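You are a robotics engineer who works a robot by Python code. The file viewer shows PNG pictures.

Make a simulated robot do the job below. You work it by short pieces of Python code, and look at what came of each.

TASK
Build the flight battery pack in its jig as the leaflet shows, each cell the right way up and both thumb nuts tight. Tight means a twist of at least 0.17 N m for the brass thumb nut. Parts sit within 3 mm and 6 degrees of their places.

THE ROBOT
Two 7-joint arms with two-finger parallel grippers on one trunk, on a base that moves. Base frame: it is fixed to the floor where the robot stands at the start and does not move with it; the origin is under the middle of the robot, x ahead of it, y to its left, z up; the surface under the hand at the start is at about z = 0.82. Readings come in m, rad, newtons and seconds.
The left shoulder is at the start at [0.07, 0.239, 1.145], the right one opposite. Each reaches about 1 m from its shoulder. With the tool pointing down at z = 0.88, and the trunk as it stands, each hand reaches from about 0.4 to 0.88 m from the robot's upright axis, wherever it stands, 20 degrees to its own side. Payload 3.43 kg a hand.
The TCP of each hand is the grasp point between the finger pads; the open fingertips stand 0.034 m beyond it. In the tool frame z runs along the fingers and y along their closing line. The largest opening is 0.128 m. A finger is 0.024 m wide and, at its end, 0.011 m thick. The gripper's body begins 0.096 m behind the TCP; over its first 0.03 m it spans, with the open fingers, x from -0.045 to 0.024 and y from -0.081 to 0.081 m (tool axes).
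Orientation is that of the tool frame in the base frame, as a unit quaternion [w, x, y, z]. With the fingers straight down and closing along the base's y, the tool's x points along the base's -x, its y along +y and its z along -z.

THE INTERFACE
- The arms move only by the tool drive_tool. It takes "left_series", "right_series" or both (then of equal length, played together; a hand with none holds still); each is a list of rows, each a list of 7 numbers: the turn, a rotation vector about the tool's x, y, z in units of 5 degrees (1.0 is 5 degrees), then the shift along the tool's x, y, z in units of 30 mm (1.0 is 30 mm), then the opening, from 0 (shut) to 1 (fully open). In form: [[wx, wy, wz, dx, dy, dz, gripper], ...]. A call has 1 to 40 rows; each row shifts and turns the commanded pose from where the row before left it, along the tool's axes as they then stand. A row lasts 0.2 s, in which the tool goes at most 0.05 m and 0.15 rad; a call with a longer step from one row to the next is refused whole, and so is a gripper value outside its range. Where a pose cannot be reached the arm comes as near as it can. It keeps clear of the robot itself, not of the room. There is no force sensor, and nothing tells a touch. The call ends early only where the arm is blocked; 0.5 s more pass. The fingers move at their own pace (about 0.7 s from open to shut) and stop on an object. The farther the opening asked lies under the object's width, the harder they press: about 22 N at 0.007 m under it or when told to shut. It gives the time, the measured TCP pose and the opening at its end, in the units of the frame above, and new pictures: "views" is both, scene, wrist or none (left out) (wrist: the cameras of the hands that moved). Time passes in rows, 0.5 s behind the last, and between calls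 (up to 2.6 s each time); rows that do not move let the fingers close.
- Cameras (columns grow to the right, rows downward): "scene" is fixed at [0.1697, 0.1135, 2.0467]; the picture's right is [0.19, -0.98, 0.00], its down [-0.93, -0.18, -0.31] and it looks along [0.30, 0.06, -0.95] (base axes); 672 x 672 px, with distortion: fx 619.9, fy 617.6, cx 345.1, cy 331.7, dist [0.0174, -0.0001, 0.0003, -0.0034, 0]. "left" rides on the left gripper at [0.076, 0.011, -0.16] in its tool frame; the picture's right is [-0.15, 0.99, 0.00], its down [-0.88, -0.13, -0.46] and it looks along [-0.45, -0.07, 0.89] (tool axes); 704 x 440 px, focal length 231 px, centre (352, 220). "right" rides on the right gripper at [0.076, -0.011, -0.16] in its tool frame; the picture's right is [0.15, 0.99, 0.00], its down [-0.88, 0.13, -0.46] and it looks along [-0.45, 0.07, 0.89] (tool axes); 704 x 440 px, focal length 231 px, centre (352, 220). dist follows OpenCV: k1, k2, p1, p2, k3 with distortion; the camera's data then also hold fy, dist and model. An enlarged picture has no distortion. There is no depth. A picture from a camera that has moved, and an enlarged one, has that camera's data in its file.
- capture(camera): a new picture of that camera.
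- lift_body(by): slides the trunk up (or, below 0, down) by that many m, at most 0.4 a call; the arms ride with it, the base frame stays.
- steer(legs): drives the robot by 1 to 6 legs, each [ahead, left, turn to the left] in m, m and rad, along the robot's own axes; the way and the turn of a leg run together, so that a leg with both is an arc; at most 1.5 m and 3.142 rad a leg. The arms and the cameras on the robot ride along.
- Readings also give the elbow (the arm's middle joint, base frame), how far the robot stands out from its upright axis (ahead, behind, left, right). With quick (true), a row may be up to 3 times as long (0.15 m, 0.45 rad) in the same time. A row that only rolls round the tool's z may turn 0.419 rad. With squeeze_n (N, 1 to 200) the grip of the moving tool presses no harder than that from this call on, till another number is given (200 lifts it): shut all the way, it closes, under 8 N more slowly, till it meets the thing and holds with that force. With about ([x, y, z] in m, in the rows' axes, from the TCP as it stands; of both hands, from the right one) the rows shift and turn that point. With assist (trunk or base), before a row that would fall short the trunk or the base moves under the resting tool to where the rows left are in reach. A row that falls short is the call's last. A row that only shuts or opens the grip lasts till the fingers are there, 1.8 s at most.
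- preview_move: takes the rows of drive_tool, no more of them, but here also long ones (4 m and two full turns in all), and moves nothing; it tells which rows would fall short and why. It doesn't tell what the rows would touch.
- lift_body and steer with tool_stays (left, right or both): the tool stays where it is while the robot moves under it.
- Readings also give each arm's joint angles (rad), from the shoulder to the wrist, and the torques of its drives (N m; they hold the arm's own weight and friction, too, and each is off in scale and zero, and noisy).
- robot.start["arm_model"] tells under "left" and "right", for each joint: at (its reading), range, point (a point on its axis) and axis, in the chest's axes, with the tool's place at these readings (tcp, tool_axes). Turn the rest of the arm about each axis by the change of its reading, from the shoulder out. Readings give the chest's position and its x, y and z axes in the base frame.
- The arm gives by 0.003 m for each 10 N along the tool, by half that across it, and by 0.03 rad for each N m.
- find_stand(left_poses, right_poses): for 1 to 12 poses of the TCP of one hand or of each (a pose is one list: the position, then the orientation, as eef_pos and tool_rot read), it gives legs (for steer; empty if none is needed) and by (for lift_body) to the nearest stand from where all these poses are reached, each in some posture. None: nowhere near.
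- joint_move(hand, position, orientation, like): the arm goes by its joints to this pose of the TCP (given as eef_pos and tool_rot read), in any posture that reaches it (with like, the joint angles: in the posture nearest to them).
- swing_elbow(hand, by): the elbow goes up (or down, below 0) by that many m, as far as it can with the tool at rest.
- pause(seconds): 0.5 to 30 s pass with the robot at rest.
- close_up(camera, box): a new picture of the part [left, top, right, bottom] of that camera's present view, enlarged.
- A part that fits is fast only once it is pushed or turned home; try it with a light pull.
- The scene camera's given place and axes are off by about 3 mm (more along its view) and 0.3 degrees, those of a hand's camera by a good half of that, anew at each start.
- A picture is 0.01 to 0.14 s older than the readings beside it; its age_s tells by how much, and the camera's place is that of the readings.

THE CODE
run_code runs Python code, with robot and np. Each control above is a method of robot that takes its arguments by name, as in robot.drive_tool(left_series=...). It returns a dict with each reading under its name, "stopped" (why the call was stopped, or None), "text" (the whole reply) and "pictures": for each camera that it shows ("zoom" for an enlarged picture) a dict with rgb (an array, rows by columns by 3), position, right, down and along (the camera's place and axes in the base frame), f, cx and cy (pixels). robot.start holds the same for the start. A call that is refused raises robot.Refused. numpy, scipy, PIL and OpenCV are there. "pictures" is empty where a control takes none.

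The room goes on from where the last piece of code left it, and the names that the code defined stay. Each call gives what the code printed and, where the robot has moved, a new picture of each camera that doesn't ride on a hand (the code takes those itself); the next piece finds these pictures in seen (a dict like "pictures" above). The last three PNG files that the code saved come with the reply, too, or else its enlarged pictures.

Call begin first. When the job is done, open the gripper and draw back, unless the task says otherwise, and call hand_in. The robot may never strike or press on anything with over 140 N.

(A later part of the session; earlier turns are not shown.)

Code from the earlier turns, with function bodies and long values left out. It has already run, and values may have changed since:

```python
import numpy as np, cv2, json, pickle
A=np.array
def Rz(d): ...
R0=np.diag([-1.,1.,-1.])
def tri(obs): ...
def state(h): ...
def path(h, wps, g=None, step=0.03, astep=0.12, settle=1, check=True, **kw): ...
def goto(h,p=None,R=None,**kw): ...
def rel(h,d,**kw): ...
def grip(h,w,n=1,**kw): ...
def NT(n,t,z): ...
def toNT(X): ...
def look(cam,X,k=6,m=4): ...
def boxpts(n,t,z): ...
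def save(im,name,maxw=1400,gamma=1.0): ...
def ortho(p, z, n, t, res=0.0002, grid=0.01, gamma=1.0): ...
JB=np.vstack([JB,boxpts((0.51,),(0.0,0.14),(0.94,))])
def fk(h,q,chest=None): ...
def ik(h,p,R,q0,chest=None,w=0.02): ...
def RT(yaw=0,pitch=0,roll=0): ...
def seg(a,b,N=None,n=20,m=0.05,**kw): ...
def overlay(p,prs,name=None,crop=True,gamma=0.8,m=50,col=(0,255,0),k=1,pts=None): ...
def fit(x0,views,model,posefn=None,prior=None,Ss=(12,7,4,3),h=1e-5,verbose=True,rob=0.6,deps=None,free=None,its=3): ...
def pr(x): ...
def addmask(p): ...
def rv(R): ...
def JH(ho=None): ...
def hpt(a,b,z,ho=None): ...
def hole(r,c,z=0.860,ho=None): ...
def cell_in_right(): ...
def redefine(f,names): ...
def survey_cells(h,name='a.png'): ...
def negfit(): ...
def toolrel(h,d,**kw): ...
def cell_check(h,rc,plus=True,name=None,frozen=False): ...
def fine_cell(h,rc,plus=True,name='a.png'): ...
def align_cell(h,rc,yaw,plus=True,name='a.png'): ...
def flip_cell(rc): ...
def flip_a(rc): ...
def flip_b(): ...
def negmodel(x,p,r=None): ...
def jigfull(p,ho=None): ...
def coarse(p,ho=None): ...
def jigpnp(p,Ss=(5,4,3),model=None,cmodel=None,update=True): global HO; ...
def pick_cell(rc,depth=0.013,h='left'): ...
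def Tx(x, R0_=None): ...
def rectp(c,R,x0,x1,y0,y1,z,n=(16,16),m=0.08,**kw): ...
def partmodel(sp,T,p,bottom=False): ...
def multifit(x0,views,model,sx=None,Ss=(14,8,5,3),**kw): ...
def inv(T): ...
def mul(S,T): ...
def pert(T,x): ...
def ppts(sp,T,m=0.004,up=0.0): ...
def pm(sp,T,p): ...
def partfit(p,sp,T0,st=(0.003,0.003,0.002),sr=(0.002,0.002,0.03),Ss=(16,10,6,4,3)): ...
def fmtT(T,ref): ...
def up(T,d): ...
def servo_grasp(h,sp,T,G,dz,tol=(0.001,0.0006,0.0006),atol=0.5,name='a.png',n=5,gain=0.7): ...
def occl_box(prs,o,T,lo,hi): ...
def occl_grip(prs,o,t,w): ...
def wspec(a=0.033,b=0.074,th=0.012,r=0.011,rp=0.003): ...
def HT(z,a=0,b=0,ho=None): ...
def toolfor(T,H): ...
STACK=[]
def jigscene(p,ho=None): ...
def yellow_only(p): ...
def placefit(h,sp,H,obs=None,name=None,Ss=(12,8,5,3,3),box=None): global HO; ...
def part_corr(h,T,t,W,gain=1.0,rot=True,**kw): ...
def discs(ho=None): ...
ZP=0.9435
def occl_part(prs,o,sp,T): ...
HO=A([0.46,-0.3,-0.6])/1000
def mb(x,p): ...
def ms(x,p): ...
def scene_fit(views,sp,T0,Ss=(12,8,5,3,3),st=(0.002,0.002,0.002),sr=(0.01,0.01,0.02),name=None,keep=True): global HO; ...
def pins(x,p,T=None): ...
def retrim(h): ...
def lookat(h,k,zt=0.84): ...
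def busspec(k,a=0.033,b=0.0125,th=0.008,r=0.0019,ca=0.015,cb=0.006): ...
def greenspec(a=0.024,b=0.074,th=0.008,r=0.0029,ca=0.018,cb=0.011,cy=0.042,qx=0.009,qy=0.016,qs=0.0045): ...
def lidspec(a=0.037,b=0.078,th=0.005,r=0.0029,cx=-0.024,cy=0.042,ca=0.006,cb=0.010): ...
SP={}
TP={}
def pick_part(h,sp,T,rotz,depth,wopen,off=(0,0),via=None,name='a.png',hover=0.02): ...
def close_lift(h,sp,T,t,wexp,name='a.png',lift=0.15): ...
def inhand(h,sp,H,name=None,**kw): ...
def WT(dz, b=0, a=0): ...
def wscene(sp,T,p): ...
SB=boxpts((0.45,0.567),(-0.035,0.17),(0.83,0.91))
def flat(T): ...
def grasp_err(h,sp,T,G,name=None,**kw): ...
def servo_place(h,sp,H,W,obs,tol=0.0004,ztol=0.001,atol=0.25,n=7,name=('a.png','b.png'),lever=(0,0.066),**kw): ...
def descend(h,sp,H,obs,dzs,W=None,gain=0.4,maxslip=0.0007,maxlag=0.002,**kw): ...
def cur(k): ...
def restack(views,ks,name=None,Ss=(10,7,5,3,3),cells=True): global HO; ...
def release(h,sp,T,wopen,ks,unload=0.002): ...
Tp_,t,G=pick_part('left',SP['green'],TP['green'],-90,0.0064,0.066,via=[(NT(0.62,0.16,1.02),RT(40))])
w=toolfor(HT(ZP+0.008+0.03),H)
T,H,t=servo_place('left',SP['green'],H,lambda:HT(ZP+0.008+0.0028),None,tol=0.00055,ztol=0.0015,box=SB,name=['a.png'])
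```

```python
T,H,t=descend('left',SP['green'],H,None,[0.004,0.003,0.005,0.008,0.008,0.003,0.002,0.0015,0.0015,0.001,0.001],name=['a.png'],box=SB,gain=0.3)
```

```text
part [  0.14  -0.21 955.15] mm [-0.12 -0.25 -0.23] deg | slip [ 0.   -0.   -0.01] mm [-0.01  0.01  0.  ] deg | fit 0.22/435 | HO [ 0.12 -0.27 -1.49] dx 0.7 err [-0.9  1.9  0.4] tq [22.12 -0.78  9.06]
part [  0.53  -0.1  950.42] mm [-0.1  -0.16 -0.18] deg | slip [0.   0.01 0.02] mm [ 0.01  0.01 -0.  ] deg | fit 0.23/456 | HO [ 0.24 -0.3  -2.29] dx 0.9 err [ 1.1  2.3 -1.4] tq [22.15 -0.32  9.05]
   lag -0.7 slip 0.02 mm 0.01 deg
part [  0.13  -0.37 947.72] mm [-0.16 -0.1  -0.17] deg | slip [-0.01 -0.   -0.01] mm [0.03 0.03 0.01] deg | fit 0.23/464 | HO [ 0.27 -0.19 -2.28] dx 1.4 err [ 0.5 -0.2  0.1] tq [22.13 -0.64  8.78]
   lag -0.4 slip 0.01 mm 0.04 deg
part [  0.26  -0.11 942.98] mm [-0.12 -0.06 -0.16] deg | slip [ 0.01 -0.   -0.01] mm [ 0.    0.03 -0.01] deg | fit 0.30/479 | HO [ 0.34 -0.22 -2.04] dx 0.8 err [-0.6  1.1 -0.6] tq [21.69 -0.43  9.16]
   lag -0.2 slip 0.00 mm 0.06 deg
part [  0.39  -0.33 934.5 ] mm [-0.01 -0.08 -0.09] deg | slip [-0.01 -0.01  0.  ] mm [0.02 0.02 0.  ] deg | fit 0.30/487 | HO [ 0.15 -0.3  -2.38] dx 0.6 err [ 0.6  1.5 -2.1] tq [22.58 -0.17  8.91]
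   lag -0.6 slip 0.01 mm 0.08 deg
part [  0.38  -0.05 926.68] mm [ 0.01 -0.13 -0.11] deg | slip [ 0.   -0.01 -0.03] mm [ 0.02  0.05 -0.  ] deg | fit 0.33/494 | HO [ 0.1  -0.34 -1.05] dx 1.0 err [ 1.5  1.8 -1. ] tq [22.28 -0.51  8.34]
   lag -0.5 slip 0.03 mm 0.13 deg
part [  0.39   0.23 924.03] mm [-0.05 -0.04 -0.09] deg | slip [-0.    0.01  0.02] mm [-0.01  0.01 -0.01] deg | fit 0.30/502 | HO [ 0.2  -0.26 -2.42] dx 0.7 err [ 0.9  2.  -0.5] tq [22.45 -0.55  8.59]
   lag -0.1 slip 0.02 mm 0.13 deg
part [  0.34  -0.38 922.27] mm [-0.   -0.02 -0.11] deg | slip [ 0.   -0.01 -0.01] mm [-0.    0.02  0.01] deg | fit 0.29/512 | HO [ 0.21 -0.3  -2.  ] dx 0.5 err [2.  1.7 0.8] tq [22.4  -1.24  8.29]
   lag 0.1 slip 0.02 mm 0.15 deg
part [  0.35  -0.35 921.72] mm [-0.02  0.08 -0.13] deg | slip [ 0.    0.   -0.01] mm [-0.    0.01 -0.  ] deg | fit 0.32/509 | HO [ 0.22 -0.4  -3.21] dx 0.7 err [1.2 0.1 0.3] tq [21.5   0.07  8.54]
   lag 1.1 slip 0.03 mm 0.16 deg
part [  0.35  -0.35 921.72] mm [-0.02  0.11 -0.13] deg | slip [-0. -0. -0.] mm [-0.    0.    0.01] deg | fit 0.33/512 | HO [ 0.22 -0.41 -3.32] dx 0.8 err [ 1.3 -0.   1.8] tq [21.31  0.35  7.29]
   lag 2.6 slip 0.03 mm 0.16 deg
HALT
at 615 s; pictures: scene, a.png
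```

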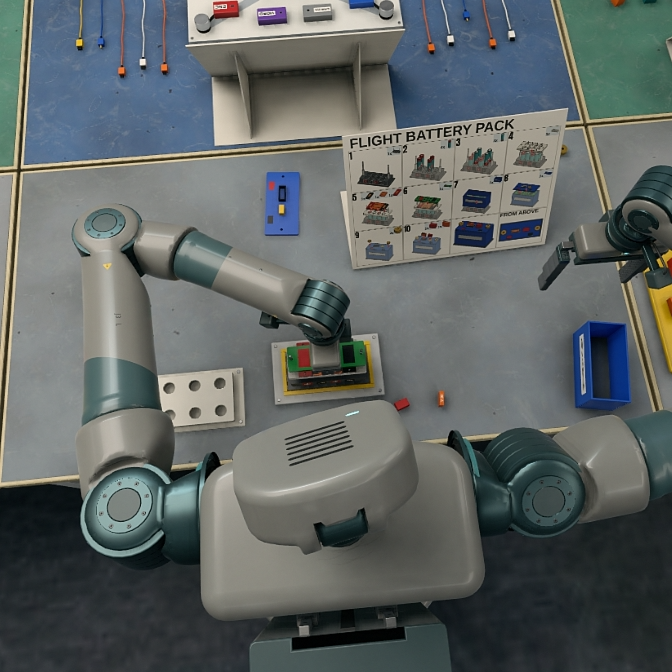

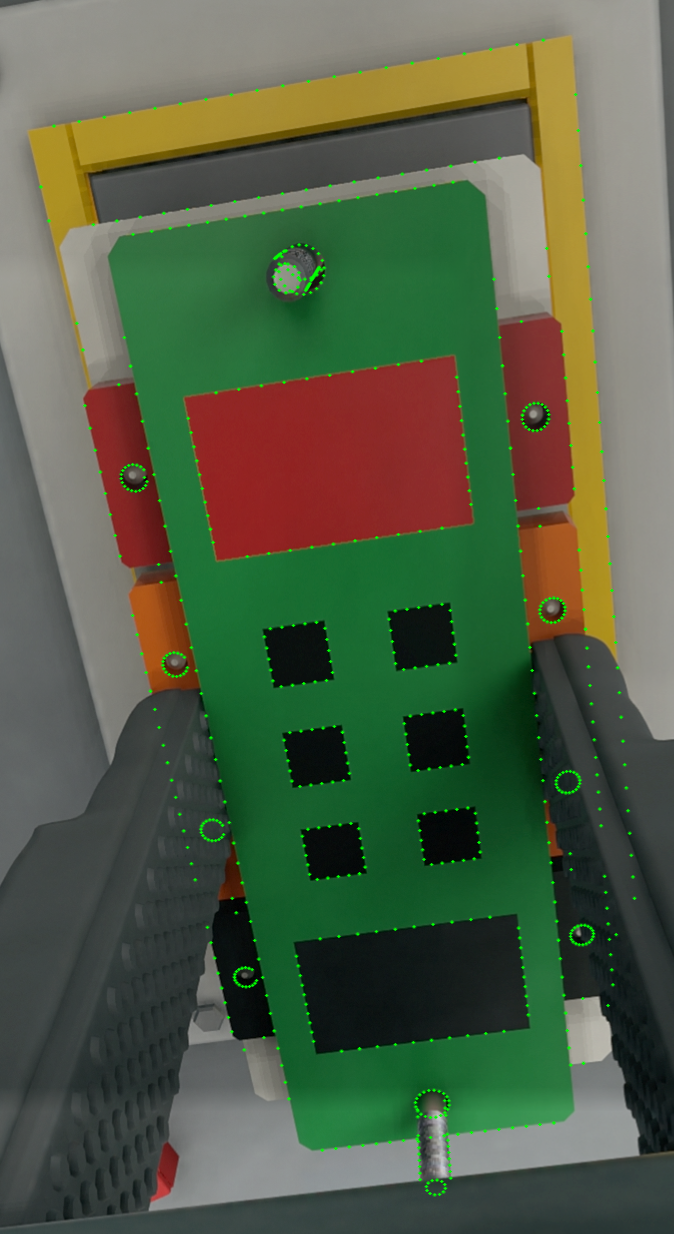

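```python
release('left',SP['green'],T,0.062,[0,1,2,3,4])
goto('left',NT(0.60,0.40,1.06),RT(0))
CB=boxpts((0.36,0.545),(-0.53,-0.40),(0.82,0.915))
VC=[]; retrim('right')
for (n,t,z,yaw,pi,ro) in [(0.52,-0.40,1.05,0,0,0),(0.47,-0.46,1.04,0,0,0),(0.46,-0.52,1.04,0,0,0),(0.47,-0.46,1.05,-90,0,0),(0.50,-0.42,1.05,-90,0,-20)]:
    try: goto('right',NT(n,t,z),RT(yaw,pi,ro),settle=3); state('right')
    except RuntimeError as e: print(e); continue
    VC.append(addmask(look('right',CB)))
save(VC[0],'a.png',gamma=0.7); save(VC[2],'b.png',gamma=0.7); save(VC[-1],'c.png',gamma=0.7)
```

```text
fit n/med|r|: 682/0.29 596/0.25
  stack 0 [  0.08   0.42 905.27] mm [-0.08 -0.02 -0.08] deg
  stack 1 [  0.38  42.07 913.44] mm [-0.3  -0.05  0.  ] deg
  stack 2 [  0.31   0.29 913.53] mm [ 0.03  0.08 -0.01] deg
  stack 3 [  0.42 -42.77 913.56] mm [0.05 0.17 2.01] deg
  stack 4 [  0.31  -0.38 921.55] mm [ 0.03 -0.04 -0.08] deg
  HO [ 0.1878 -0.314  -3.1937]
right p [ 0.6126 -0.2349  1.0502] ypr [16.44 -0.21 -0.15] w 0.1281 q [ 1.97  1.6  -1.9   2.34 -1.54  1.63 -2.41]
right p [ 0.5811 -0.3053  1.0403] ypr [16.44 -0.21 -0.15] w 0.1281 q [ 2.    1.82 -1.87  2.32 -1.57  1.72 -2.63]
right p [ 0.5886 -0.3675  1.0419] ypr [16.44 -0.1  -0.13] w 0.1281 q [ 1.97  1.89 -1.8   2.19 -1.59  1.76 -2.84]
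right p [ 0.5818 -0.3066  1.0499] ypr [-73.58  -0.25   0.05] w 0.1281 q [ 2.04  1.81 -1.9   2.32 -1.57  1.74 -1.05]
right p [ 0.5986 -0.2581  1.0503] ypr [-73.77 -20.09   0.68] w 0.1281 q [ 1.98  1.51 -1.98  2.5  -1.76  1.84 -0.62]
at 636 s; pictures: scene, a.png, b.png, c.png
```

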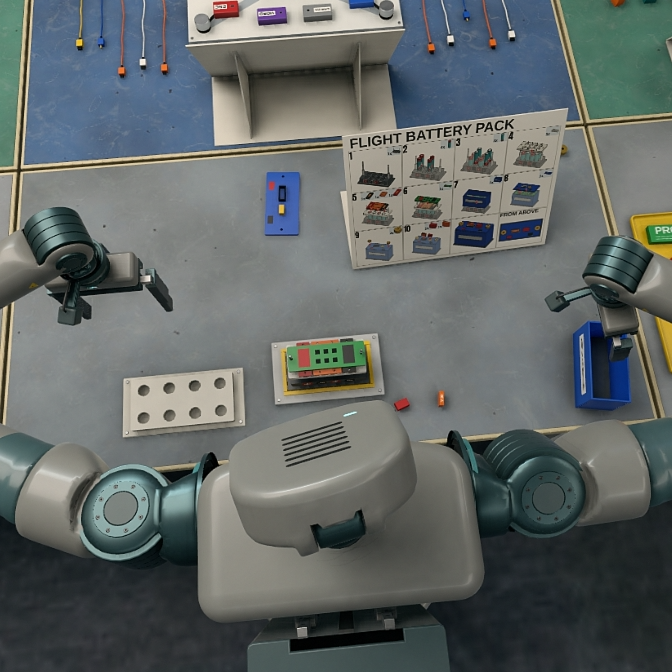

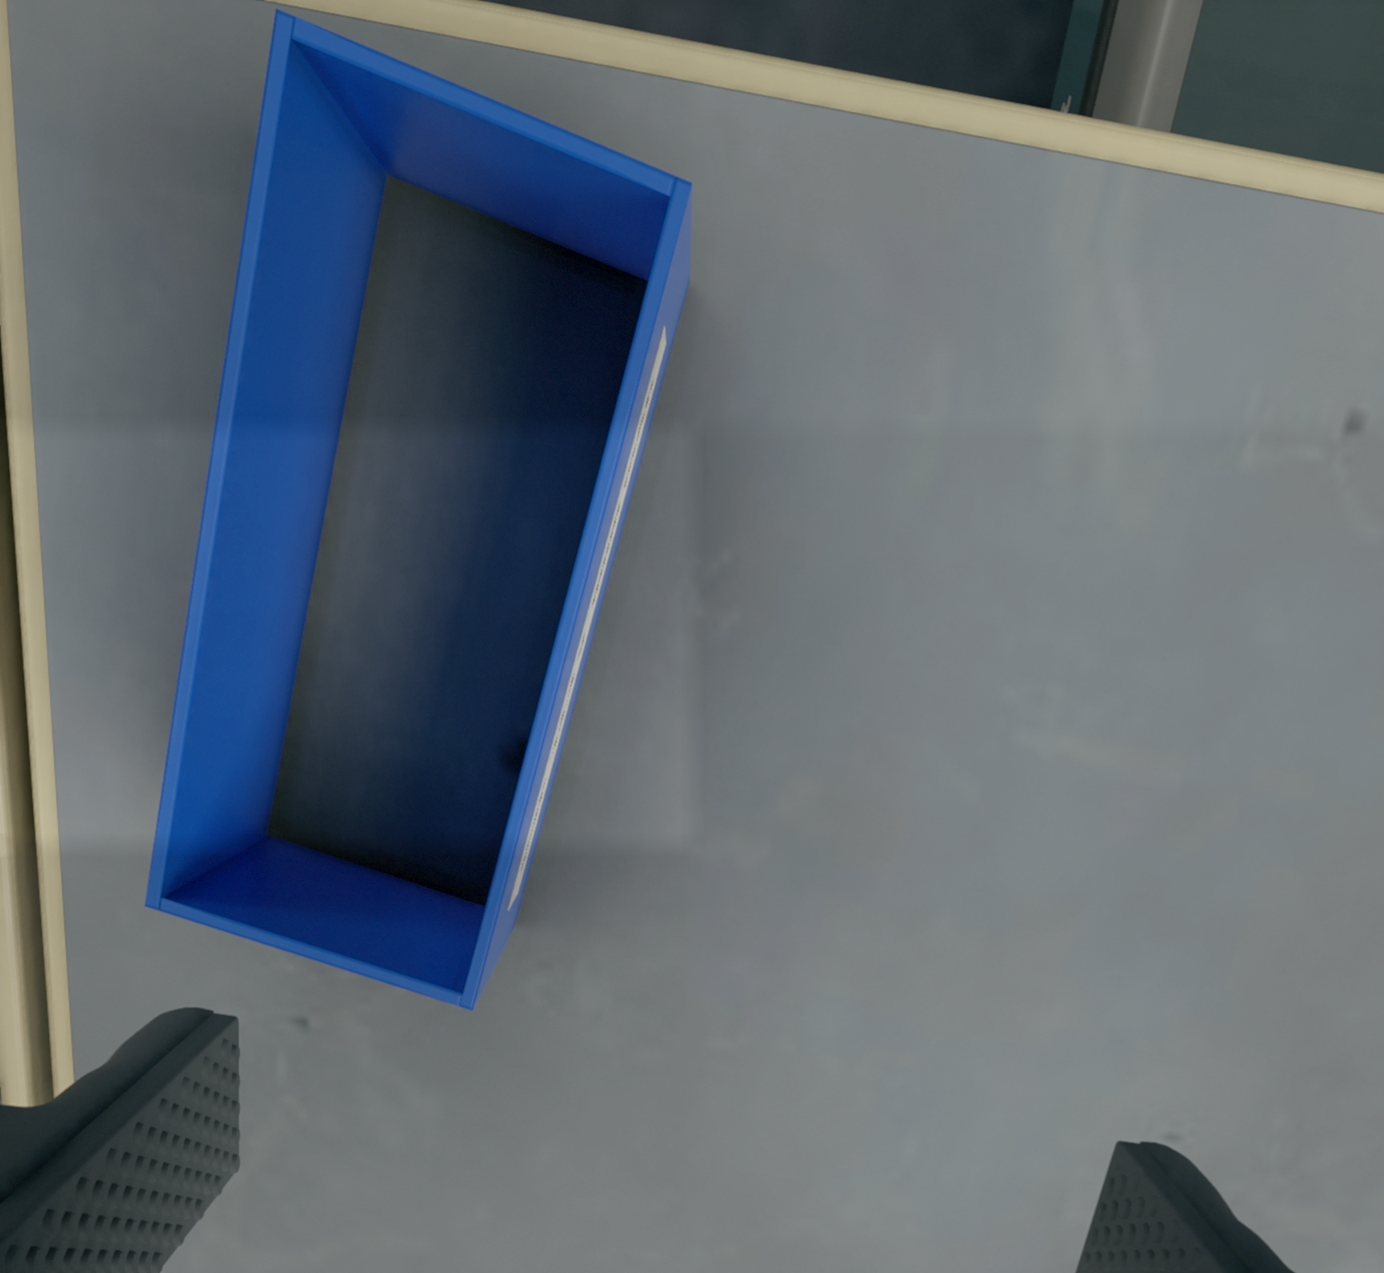

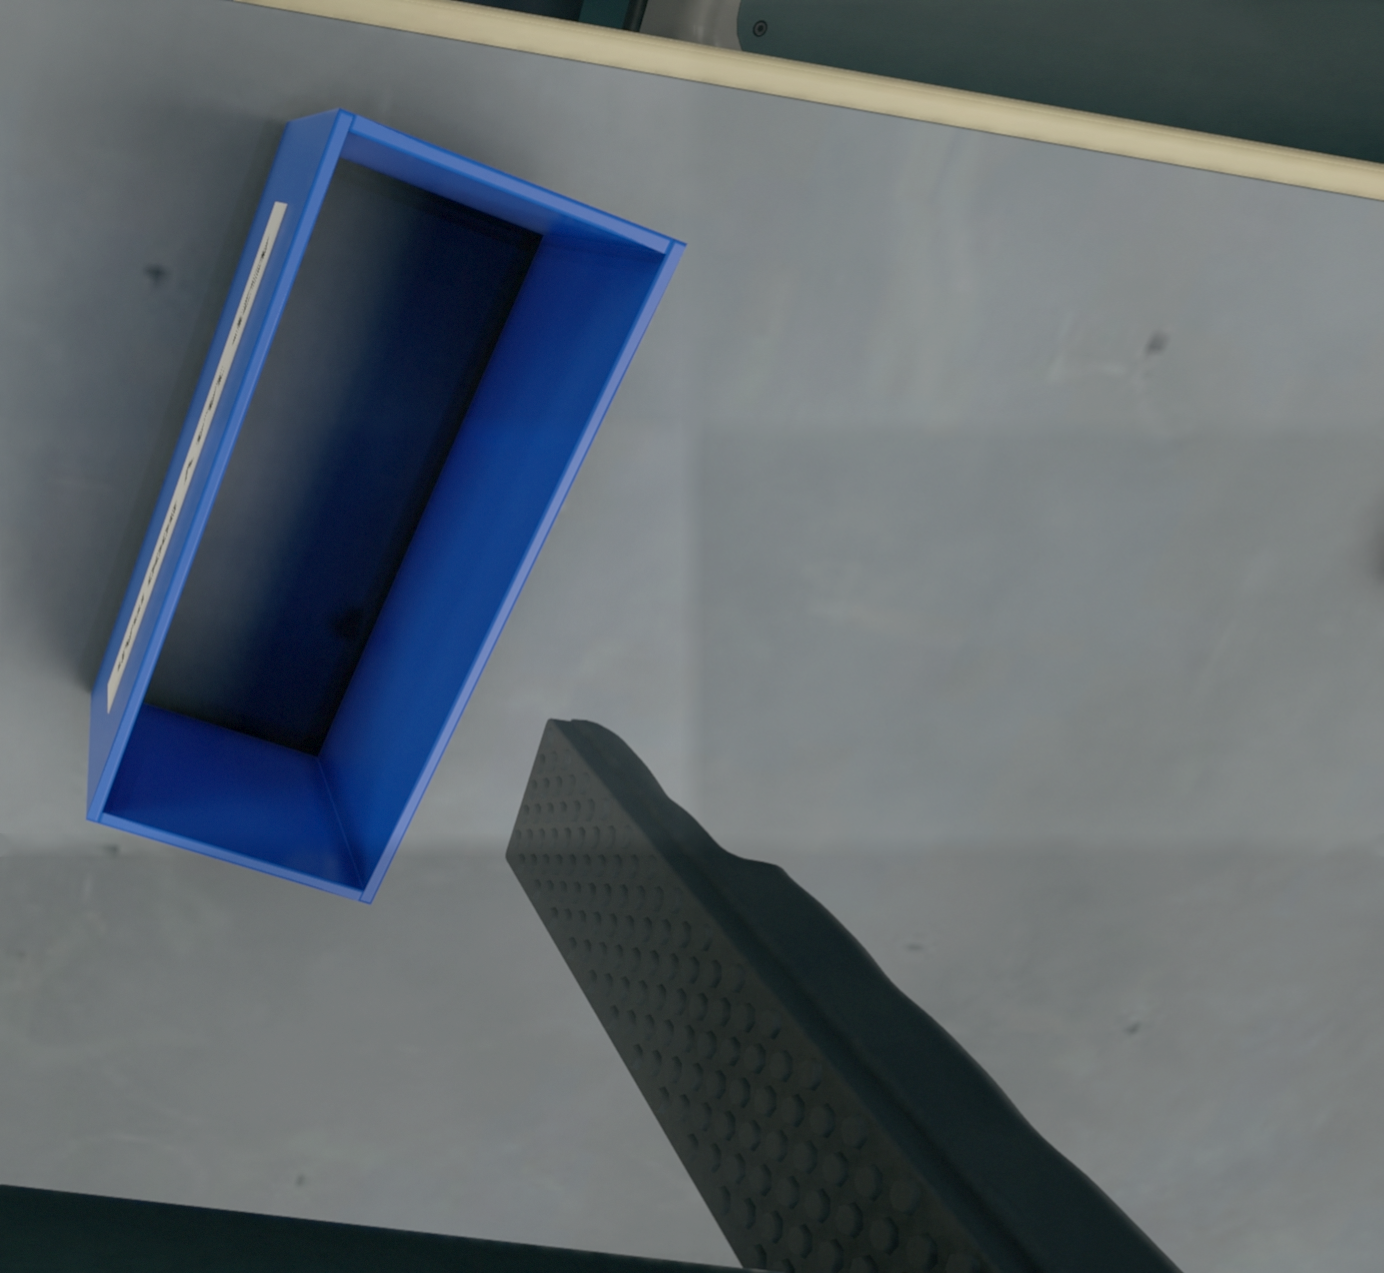

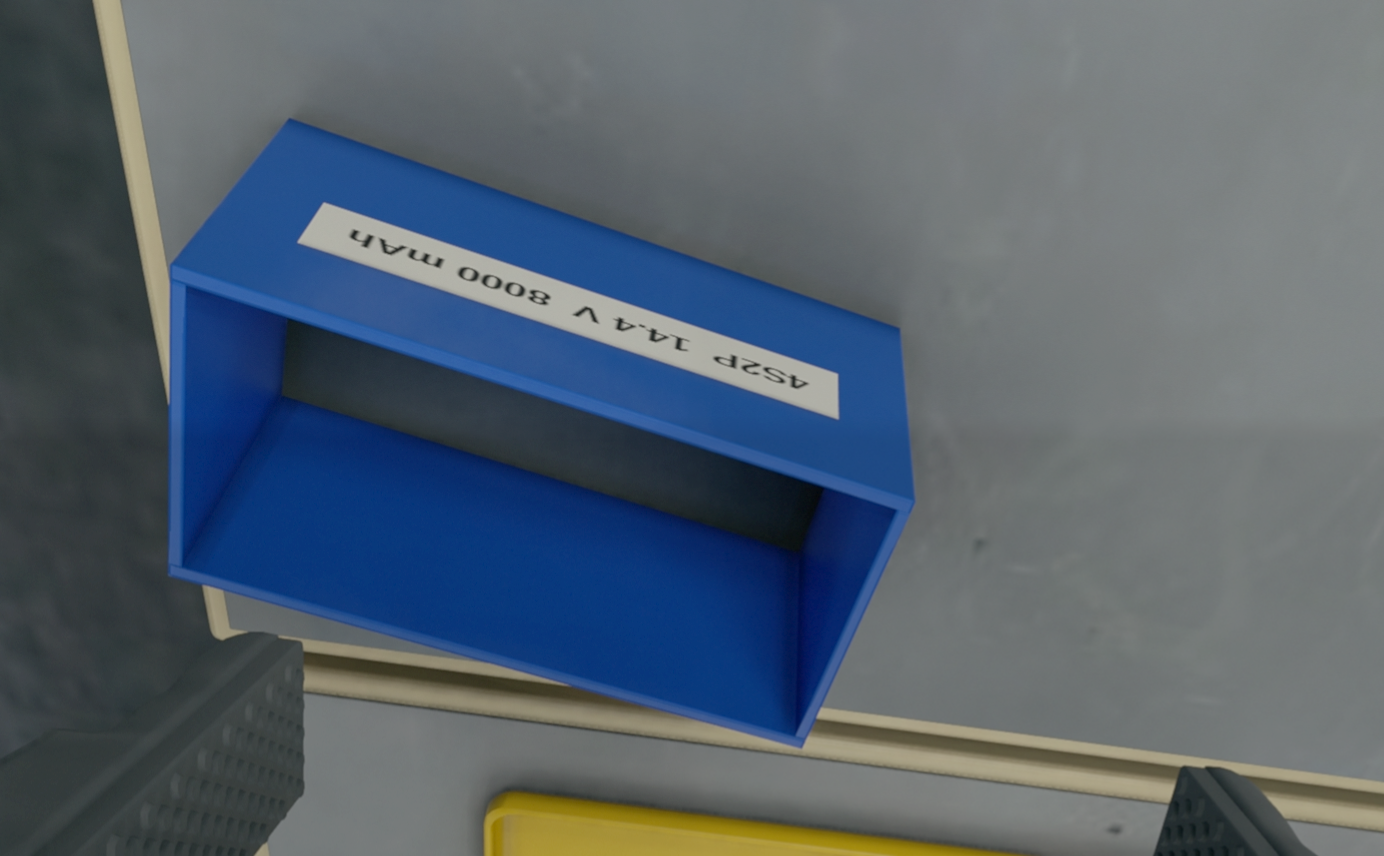

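```python
v=restack.views[1]; c=toNT(HT(0)[0])
im=ortho(v,0.9136,(c[0]-.045,c[0]+.045),(c[1]-.085,c[1]+.085),res=0.000125,gamma=0.6); save(im,'a.png')
for nm,o in [('top near R',[(VC[0],(277,11)),(VC[2],(341,108)),(VC[-1],(169,574))]),('top near L',[(VC[0],(692,184)),(VC[2],(687,243)),(VC[-1],(171,266))]),('top far R',[(VC[0],(145,906)),(VC[2],(86,819)),(VC[-1],(803,748))]),('top far L',[(VC[0],(473,1009)),(VC[2],(371,904)),(VC[-1],(914,502))])]:
    X,e=tri(o); print(nm,toNT(X),e)
def casemodel(sp,T,p):
    c,R=T; o=p['position']; ol=R.T@(o-c); a,b,h,wl=sp['a'],sp['b'],sp['th'],sp['wall']; out=[]
    face=[ol[0]>a,ol[0]<-a,ol[1]>b,ol[1]<-b]; inner=[ol[0]<a-wl,ol[0]>-a+wl,ol[1]<b-wl,ol[1]>-b+wl]
    n=(16,30)
    for d,f in zip(rectp(c,R,-a,a,-b,b,-0.0002,n,ch='blu',pol=-1,thr=3),face): d['vis']=np.full(len(d['X']),not f); out.append(d)
    for d,f in zip(rectp(c,R,-a,a,-b,b,-h+0.0002,n,ch='blu',pol=-1,thr=3),face): d['vis']=np.full(len(d['X']),f); out.append(d)
    for d,f in zip(rectp(c,R,-a+wl,a-wl,-b+wl,b-wl,-0.0002,n,ch='blu',pol=1,thr=3),inner): d['vis']=np.full(len(d['X']),not f); out.append(d)
    wb=sp['wallb']
    for d,f in zip(rectp(c,R,-a+wb,a-wb,-b+wb,b-wb,-h+0.0002,n,ch='rgb',thr=2),inner):
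        X=(d['X']-c)@R; s=(0-X[:,2])/(ol[2]-X[:,2]); Y=X+s[:,None]*(ol-X)
        d['vis']=f&(np.abs(Y[:,0])<a-wl-0.0007)&(np.abs(Y[:,1])<b-wl-0.0007)&(not sp.get('nobot')); out.append(d)
    for sx in (1,-1):
        for sy in (1,-1):
            d=seg(c+R@A([sx*a,sy*b,-0.002]),c+R@A([sx*a,sy*b,-h+0.002]),R@A([sx,sy,0.]),14,ch='blu',pol=-1,thr=3)
            d['vis']=np.full(14,bool(sx*ol[0]>a)!=bool(sy*ol[1]>b)); out.append(d)
    return out
def casespec(a=0.037,b=0.078,th=0.09,wall=0.003,wallb=0.003): return dict(a=a,b=b,th=th,wall=wall,wallb=wallb,fn=casemodel)
```

```text
top near R [ 0.3695 -0.4906  0.9061] [0.0007 0.0002 0.0006]
top near L [ 0.3823 -0.4188  0.9066] [0.0006 0.0002 0.0004]
top far R [ 0.522  -0.5176  0.906 ] [0.0006 0.0005 0.0008]
top far L [ 0.5341 -0.4455  0.9069] [0.0005 0.0006 0.0008]
at 636 s; pictures: a.png
```

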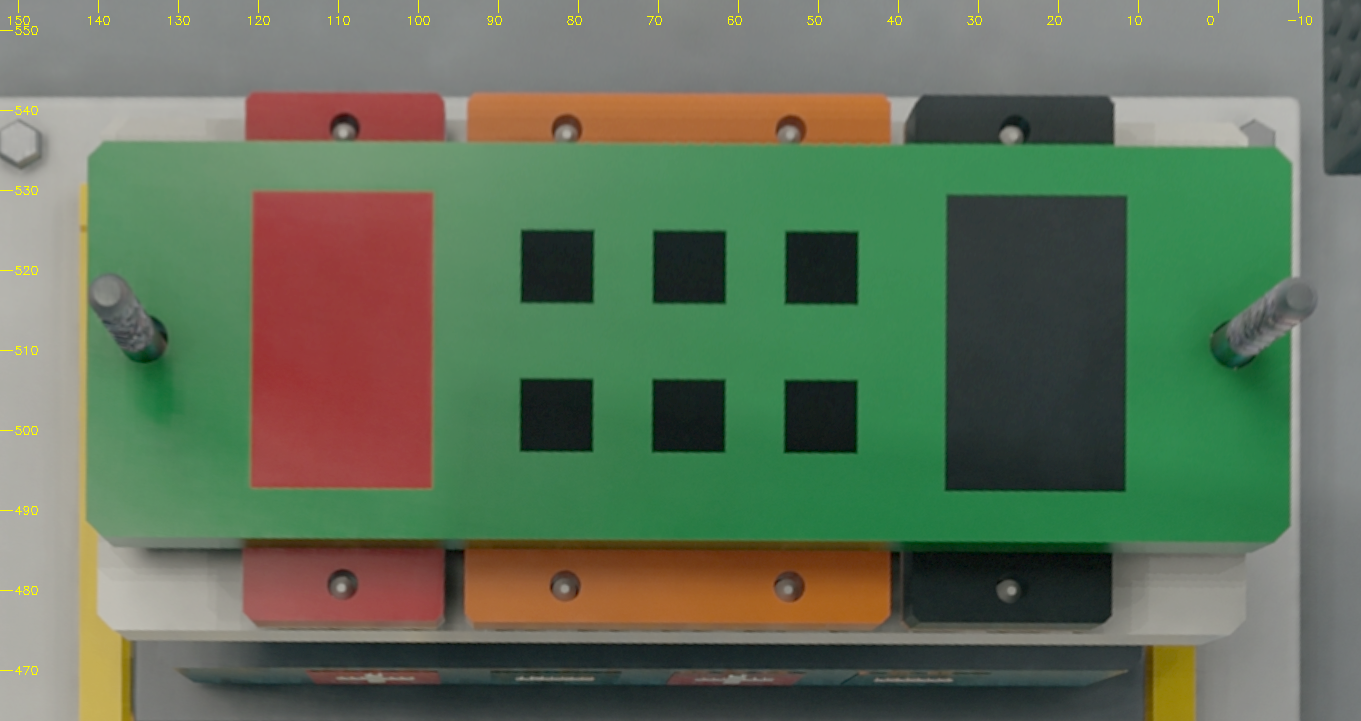

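```python
Tb=HT(0.9137,0.00035,-0.04157); STACK[3]=(dict(STACK[3][0],ho=HO.copy()),Tb)
x=multifit([0.452,-0.4681,0.9064,np.radians(-100.06),0.0367,0.0775,0.0866,0.003,0.003],VC,lambda x,p:casemodel(casespec(*x[4:]),Tx(x[:4]),p),sx=[.01,.01,.003,.1,.002,.002,.003,.001,.002])
SP['case']=casespec(*x[4:]); TP['case']=Tx(x[:4]); v=fit.views[1]
prs=casemodel(SP['case'],TP['case'],v); overlay(v,[dict(X=d['X'][d['vis']]) for d in prs if d['vis'].any()],'a.png')
for nm,p,R in [('pick',NT(0.452,-0.468,0.915),RT(-10)),('up',NT(0.452,-0.468,1.06),RT(-10)),('mid',NT(0.5,-0.2,1.06),RT(0)),('place+90',NT(0.508,0.068,1.06),RT(90)),('place+90 low',NT(0.508,0.068,0.93),RT(90)),('place-90',NT(0.508,0.068,1.06),RT(-90)),('place-90 low',NT(0.508,0.068,0.93),RT(-90))]:
    q0=A([1.6,0.8,-1.7,2.2,-1.6,1.5,-1.5]); q,e,m=ik('right',p,R,q0); print(nm,np.round(q,2),'%.4f %.2f'%(e,m),np.round(toNT(fk('right',q)[2][3]),2))
```

```text
fit n/med|r|: 208/0.24 184/0.26 202/0.18 202/0.19 187/0.45
x [  451.29  -468.33   906.7  -1744.74    36.72    77.46    85.18     3.46     2.94] 
sd [0.29 0.32 0.92 0.51 0.11 0.24 0.34 0.05 0.05] max view shift 1.09
pick [ 0.02  1.91 -0.75  2.28 -1.79  0.81 -2.32] 0.0001 0.24 [ 0.24 -0.59  1.39]
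up [ 0.66  1.98 -0.84  2.33 -1.43  1.25 -2.52] 0.0001 0.18 [ 0.15 -0.58  1.4 ]
mid [ 1.86  1.04 -1.81  2.51 -1.42  1.47 -1.71] 0.2669 0.00 [ 0.46 -0.53  1.33]
place+90 [ 1.81  0.21 -1.7   2.32 -1.45  1.35 -2.64] 0.0001 0.19 [ 0.64 -0.24  1.36]
place+90 low [ 1.6   0.17 -1.94  2.28 -1.79  1.28 -2.58] 0.0001 0.23 [ 0.65 -0.22  1.27]
place-90 [ 1.85  0.2  -1.75  2.32 -1.44  1.3   0.5 ] 0.0002 0.19 [ 0.64 -0.23  1.38]
place-90 low [ 1.53  0.19 -1.87  2.28 -1.8   1.36  0.55] 0.0002 0.23 [ 0.65 -0.23  1.24]
at 636 s; pictures: a.png
```

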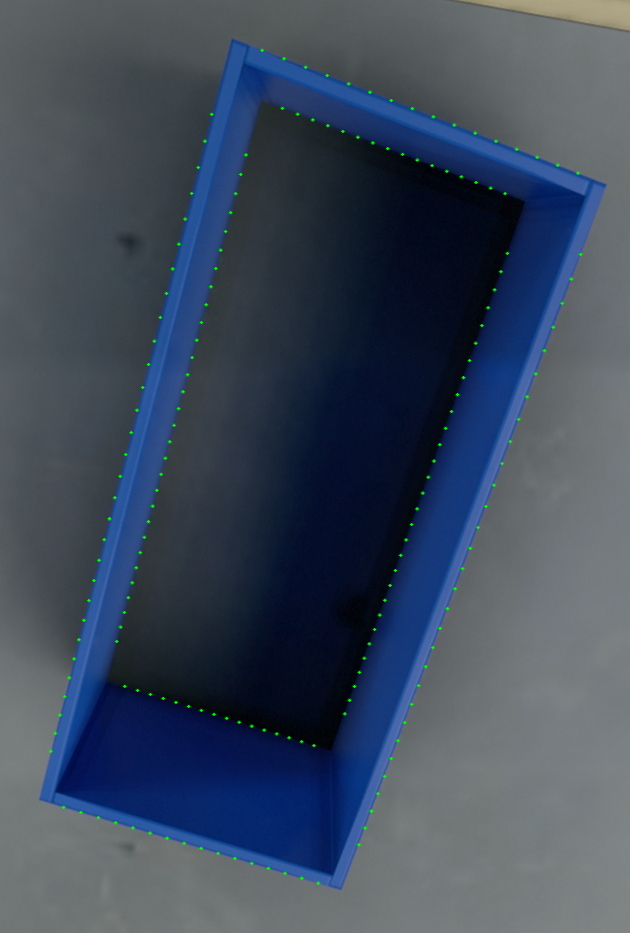

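```python
SP['case']=casespec(0.03685,0.07778,0.0856,0.0032,0.003); SP['case']['sr']=(0.005,0.005,0.02)
_occl_part=occl_part
def occl_part(prs,o,sp,T):
    if 'wall' not in sp: return _occl_part(prs,o,sp,T)
    a,b,h,w=sp['a']+0.0005,sp['b']+0.0005,sp['th'],sp['wall']+0.001
    for lo,hi in [((a-w,-b,-h),(a,b,0)),((-a,-b,-h),(-a+w,b,0)),((-a,b-w,-h),(a,b,0)),((-a,-b,-h),(a,-b+w,0))]: occl_box(prs,o,T,lo,hi)
    return prs
G=(A([0,0.010,0]),Rz(90)@R0); print(rv(mul(TP['case'],G)[1]@RT(0).T),toNT(mul(TP['case'],G)[0]))
goto('right',NT(0.50,-0.45,1.04),RT(-60))
Tp_,t,G=pick_part('right',SP['case'],TP['case'],90,0.024,0.095,off=(0,0.010),hover=0.034)
```

```text
[ 0.     0.    -9.966] [ 0.4611 -0.4701  0.9067]
right p [ 0.5749 -0.3189  0.962 ] ypr [ 6.54 -0.24  0.1 ] w 0.0949 q [ 1.93  1.86 -2.06  2.3  -1.74  1.52 -2.51]
tool-wanted (tool axes) [  1.91  -1.19 -46.18] mm [-0.08 -0.22  0.12] deg fit 0.14/184 part z 0.9056 err [0. 0. 0.]
tool-wanted (tool axes) [ -0.7   -0.83 -34.91] mm [-0.1  -0.28  0.14] deg fit 0.16/184 part z 0.9058 err [ 0.3 -0.9  1.1]
tool-wanted (tool axes) [ 0.46  0.57 -3.74] mm [ 0.31 -0.07  0.2 ] deg fit 0.10/134 part z 0.9048 err [ 2.7 -1.5  0.5]
tool-wanted (tool axes) [ 0.5   0.43 -0.06] mm [-0.2   0.04 -0.3 ] deg fit 0.07/134 part z 0.9057 err [2.9 0.1 0.4]
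at 644 s; pictures: scene, a.png
```

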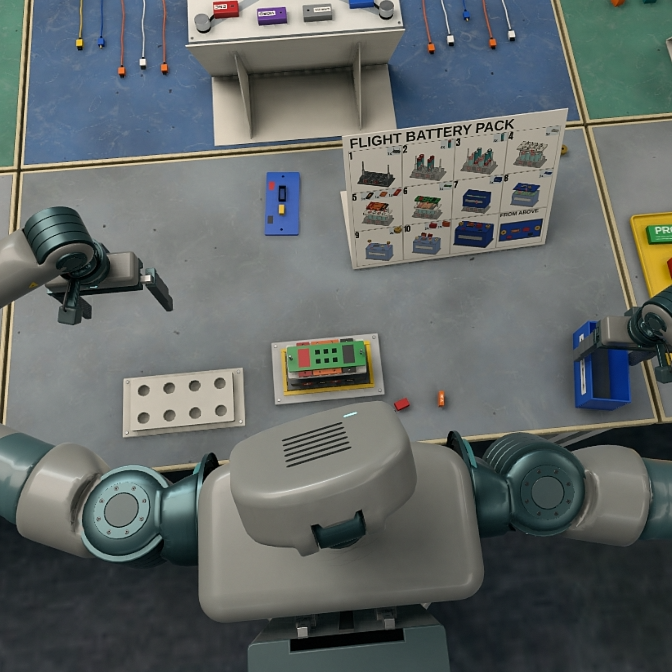

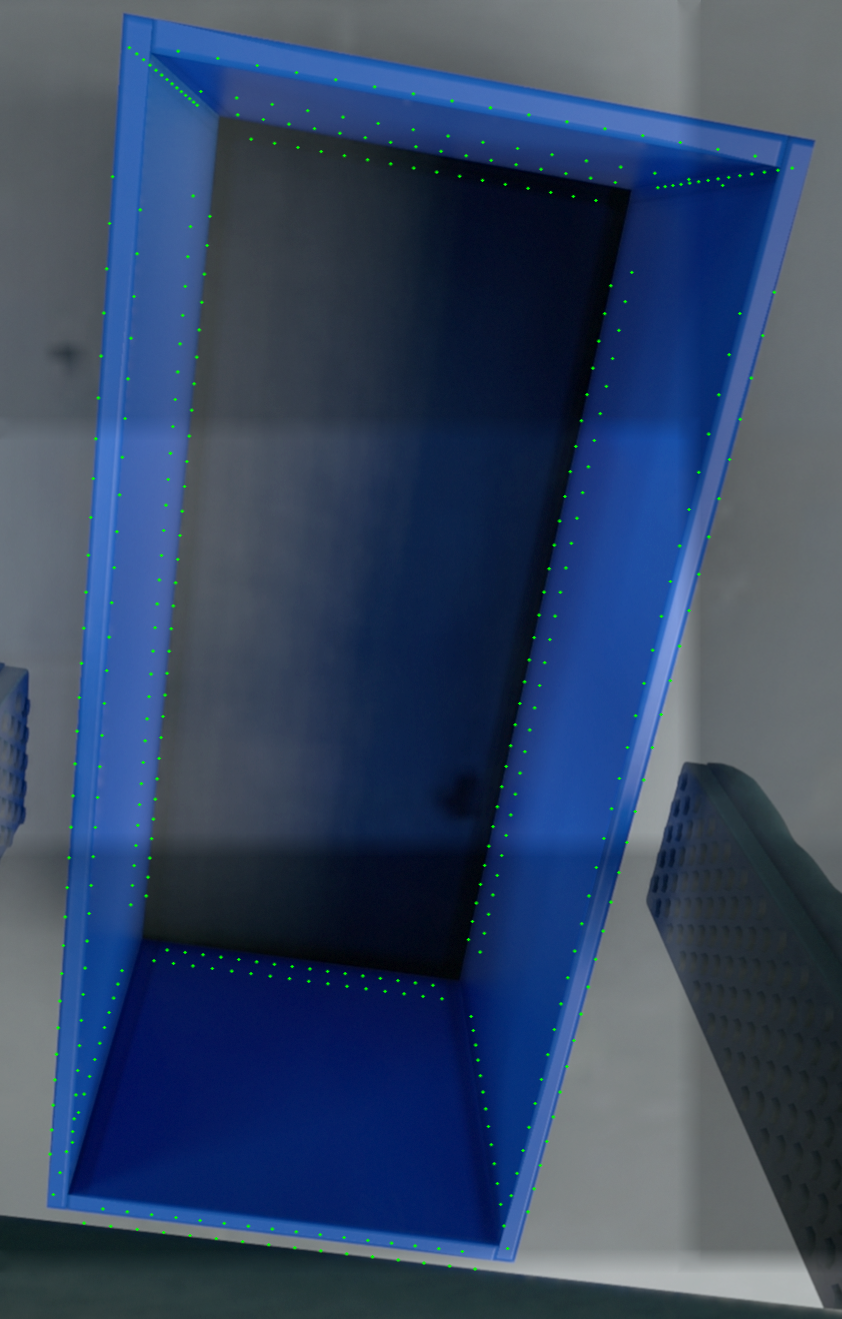

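```python
def visonly(prs): 
    prs=[dict(X=d['X'][d.get('vis',np.ones(len(d['X']),bool))]) for d in prs]; return [d for d in prs if len(d['X'])]
_overlay=overlay
def overlay(p,prs,*a,**k): return _overlay(p,visonly(prs),*a,**k)
Tp_=(Tp_[0]-Tp_[1][:,1]*0.003,Tp_[1])
Tp_,t,w=grasp_err('right',SP['case'],Tp_,G,'a.png',Ss=(24,14,8,5,3))
```

```text
tool-wanted (tool axes) [-1.91  0.44  0.02] mm [-0.2   0.04 -0.31] deg fit 0.09/168 part z 0.9058 err [2.9 0.1 0.4]
at 644 s; pictures: a.png
```

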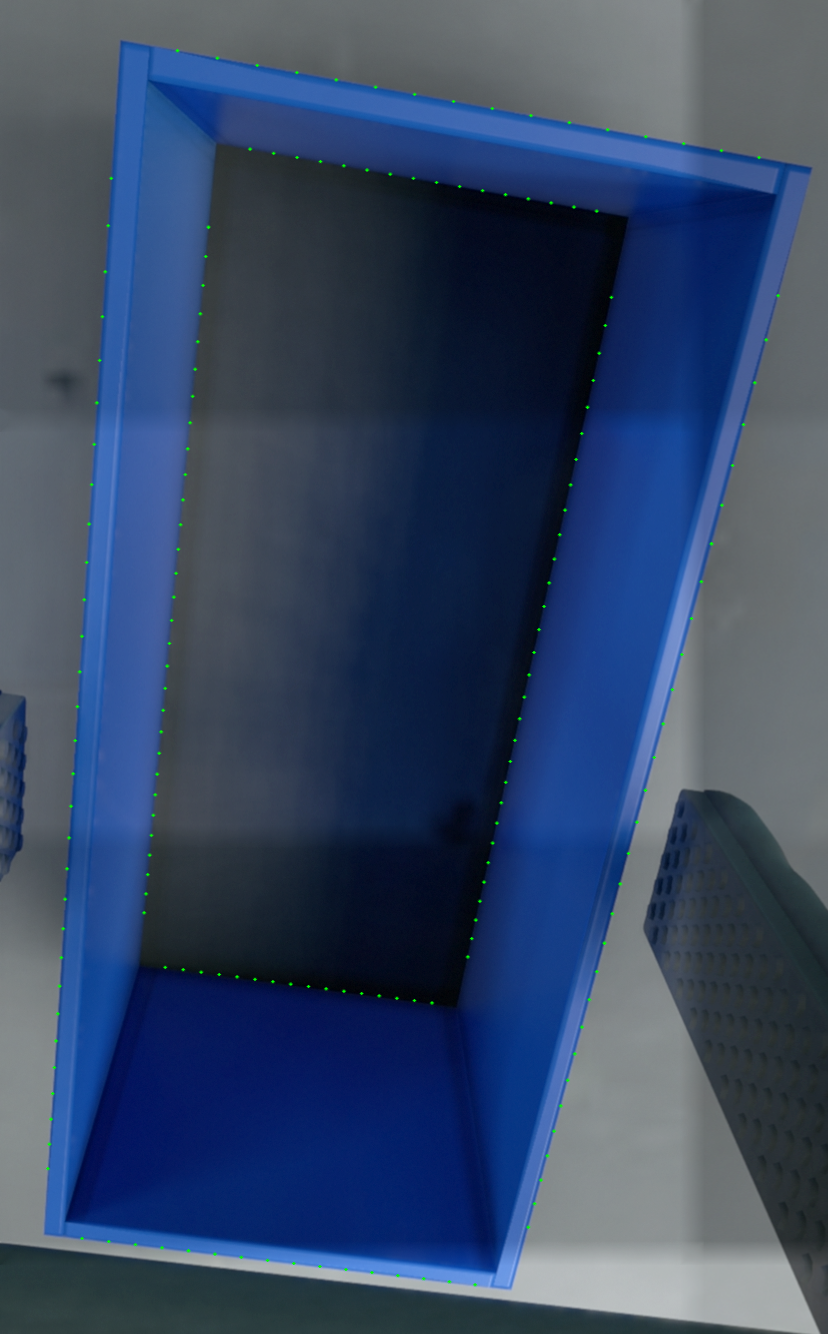

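```python
H=close_lift('right',SP['case'],Tp_,t,0.0733,name='c.png',lift=0.135)
CH=SP['case']['th']
w=toolfor(HT(0.965+CH),H); print(rv(w[1]@RT(0).T),toNT(w[0]))
path('right',[(NT(0.575,-0.33,1.07),RT(0)),(NT(0.575,-0.17,1.07),RT(30)),(NT(0.55,-0.03,1.07),RT(70)),up(w,0.01)],settle=1); retrim('right'); goto('right',*w,settle=2); state('right')
goto('left',NT(0.57,0.31,1.0),RT(0,0,-35),settle=2); state('left')
T,H,t=placefit('right',SP['case'],H,'left',['a.png','b.png'],Ss=(16,10,6,4,3),box=SB)
```

```text
width 0.073
in hand change [-0.43 -0.1   0.46] mm [0.06 0.08 0.07] deg fit 0.46/151 w 0.073
[-0.0298  0.1628 90.0651] [0.5086 0.0793 1.0601]
right p [0.4649 0.2219 1.0604] ypr [106.58   0.5   -0.09] w 0.073 q [ 1.82  0.19 -1.68  2.32 -1.44  1.37 -2.62]
left p [0.4562 0.4609 0.9985] ypr [ 17.14  -0.05 -34.86] w 0.1278 q [ 1.12  1.32 -1.29  2.35 -1.41  1.02 -2.21]
part [  -0.53   -0.43 1050.02] mm [-0.28 -0.35 -0.02] deg | slip [-0.03  0.01 -0.4 ] mm [ 0.15 -0.12  0.04] deg | fit 0.36/827 0.34/500 | HO [ 0.15 -0.31 -2.83] dx 1.2 err [0.2 0.1 0.2] tq [24.12  0.86  7.93]
b.png scaled by 0.9900990099009901
at 656 s; pictures: scene, c.png, a.png, b.png
```

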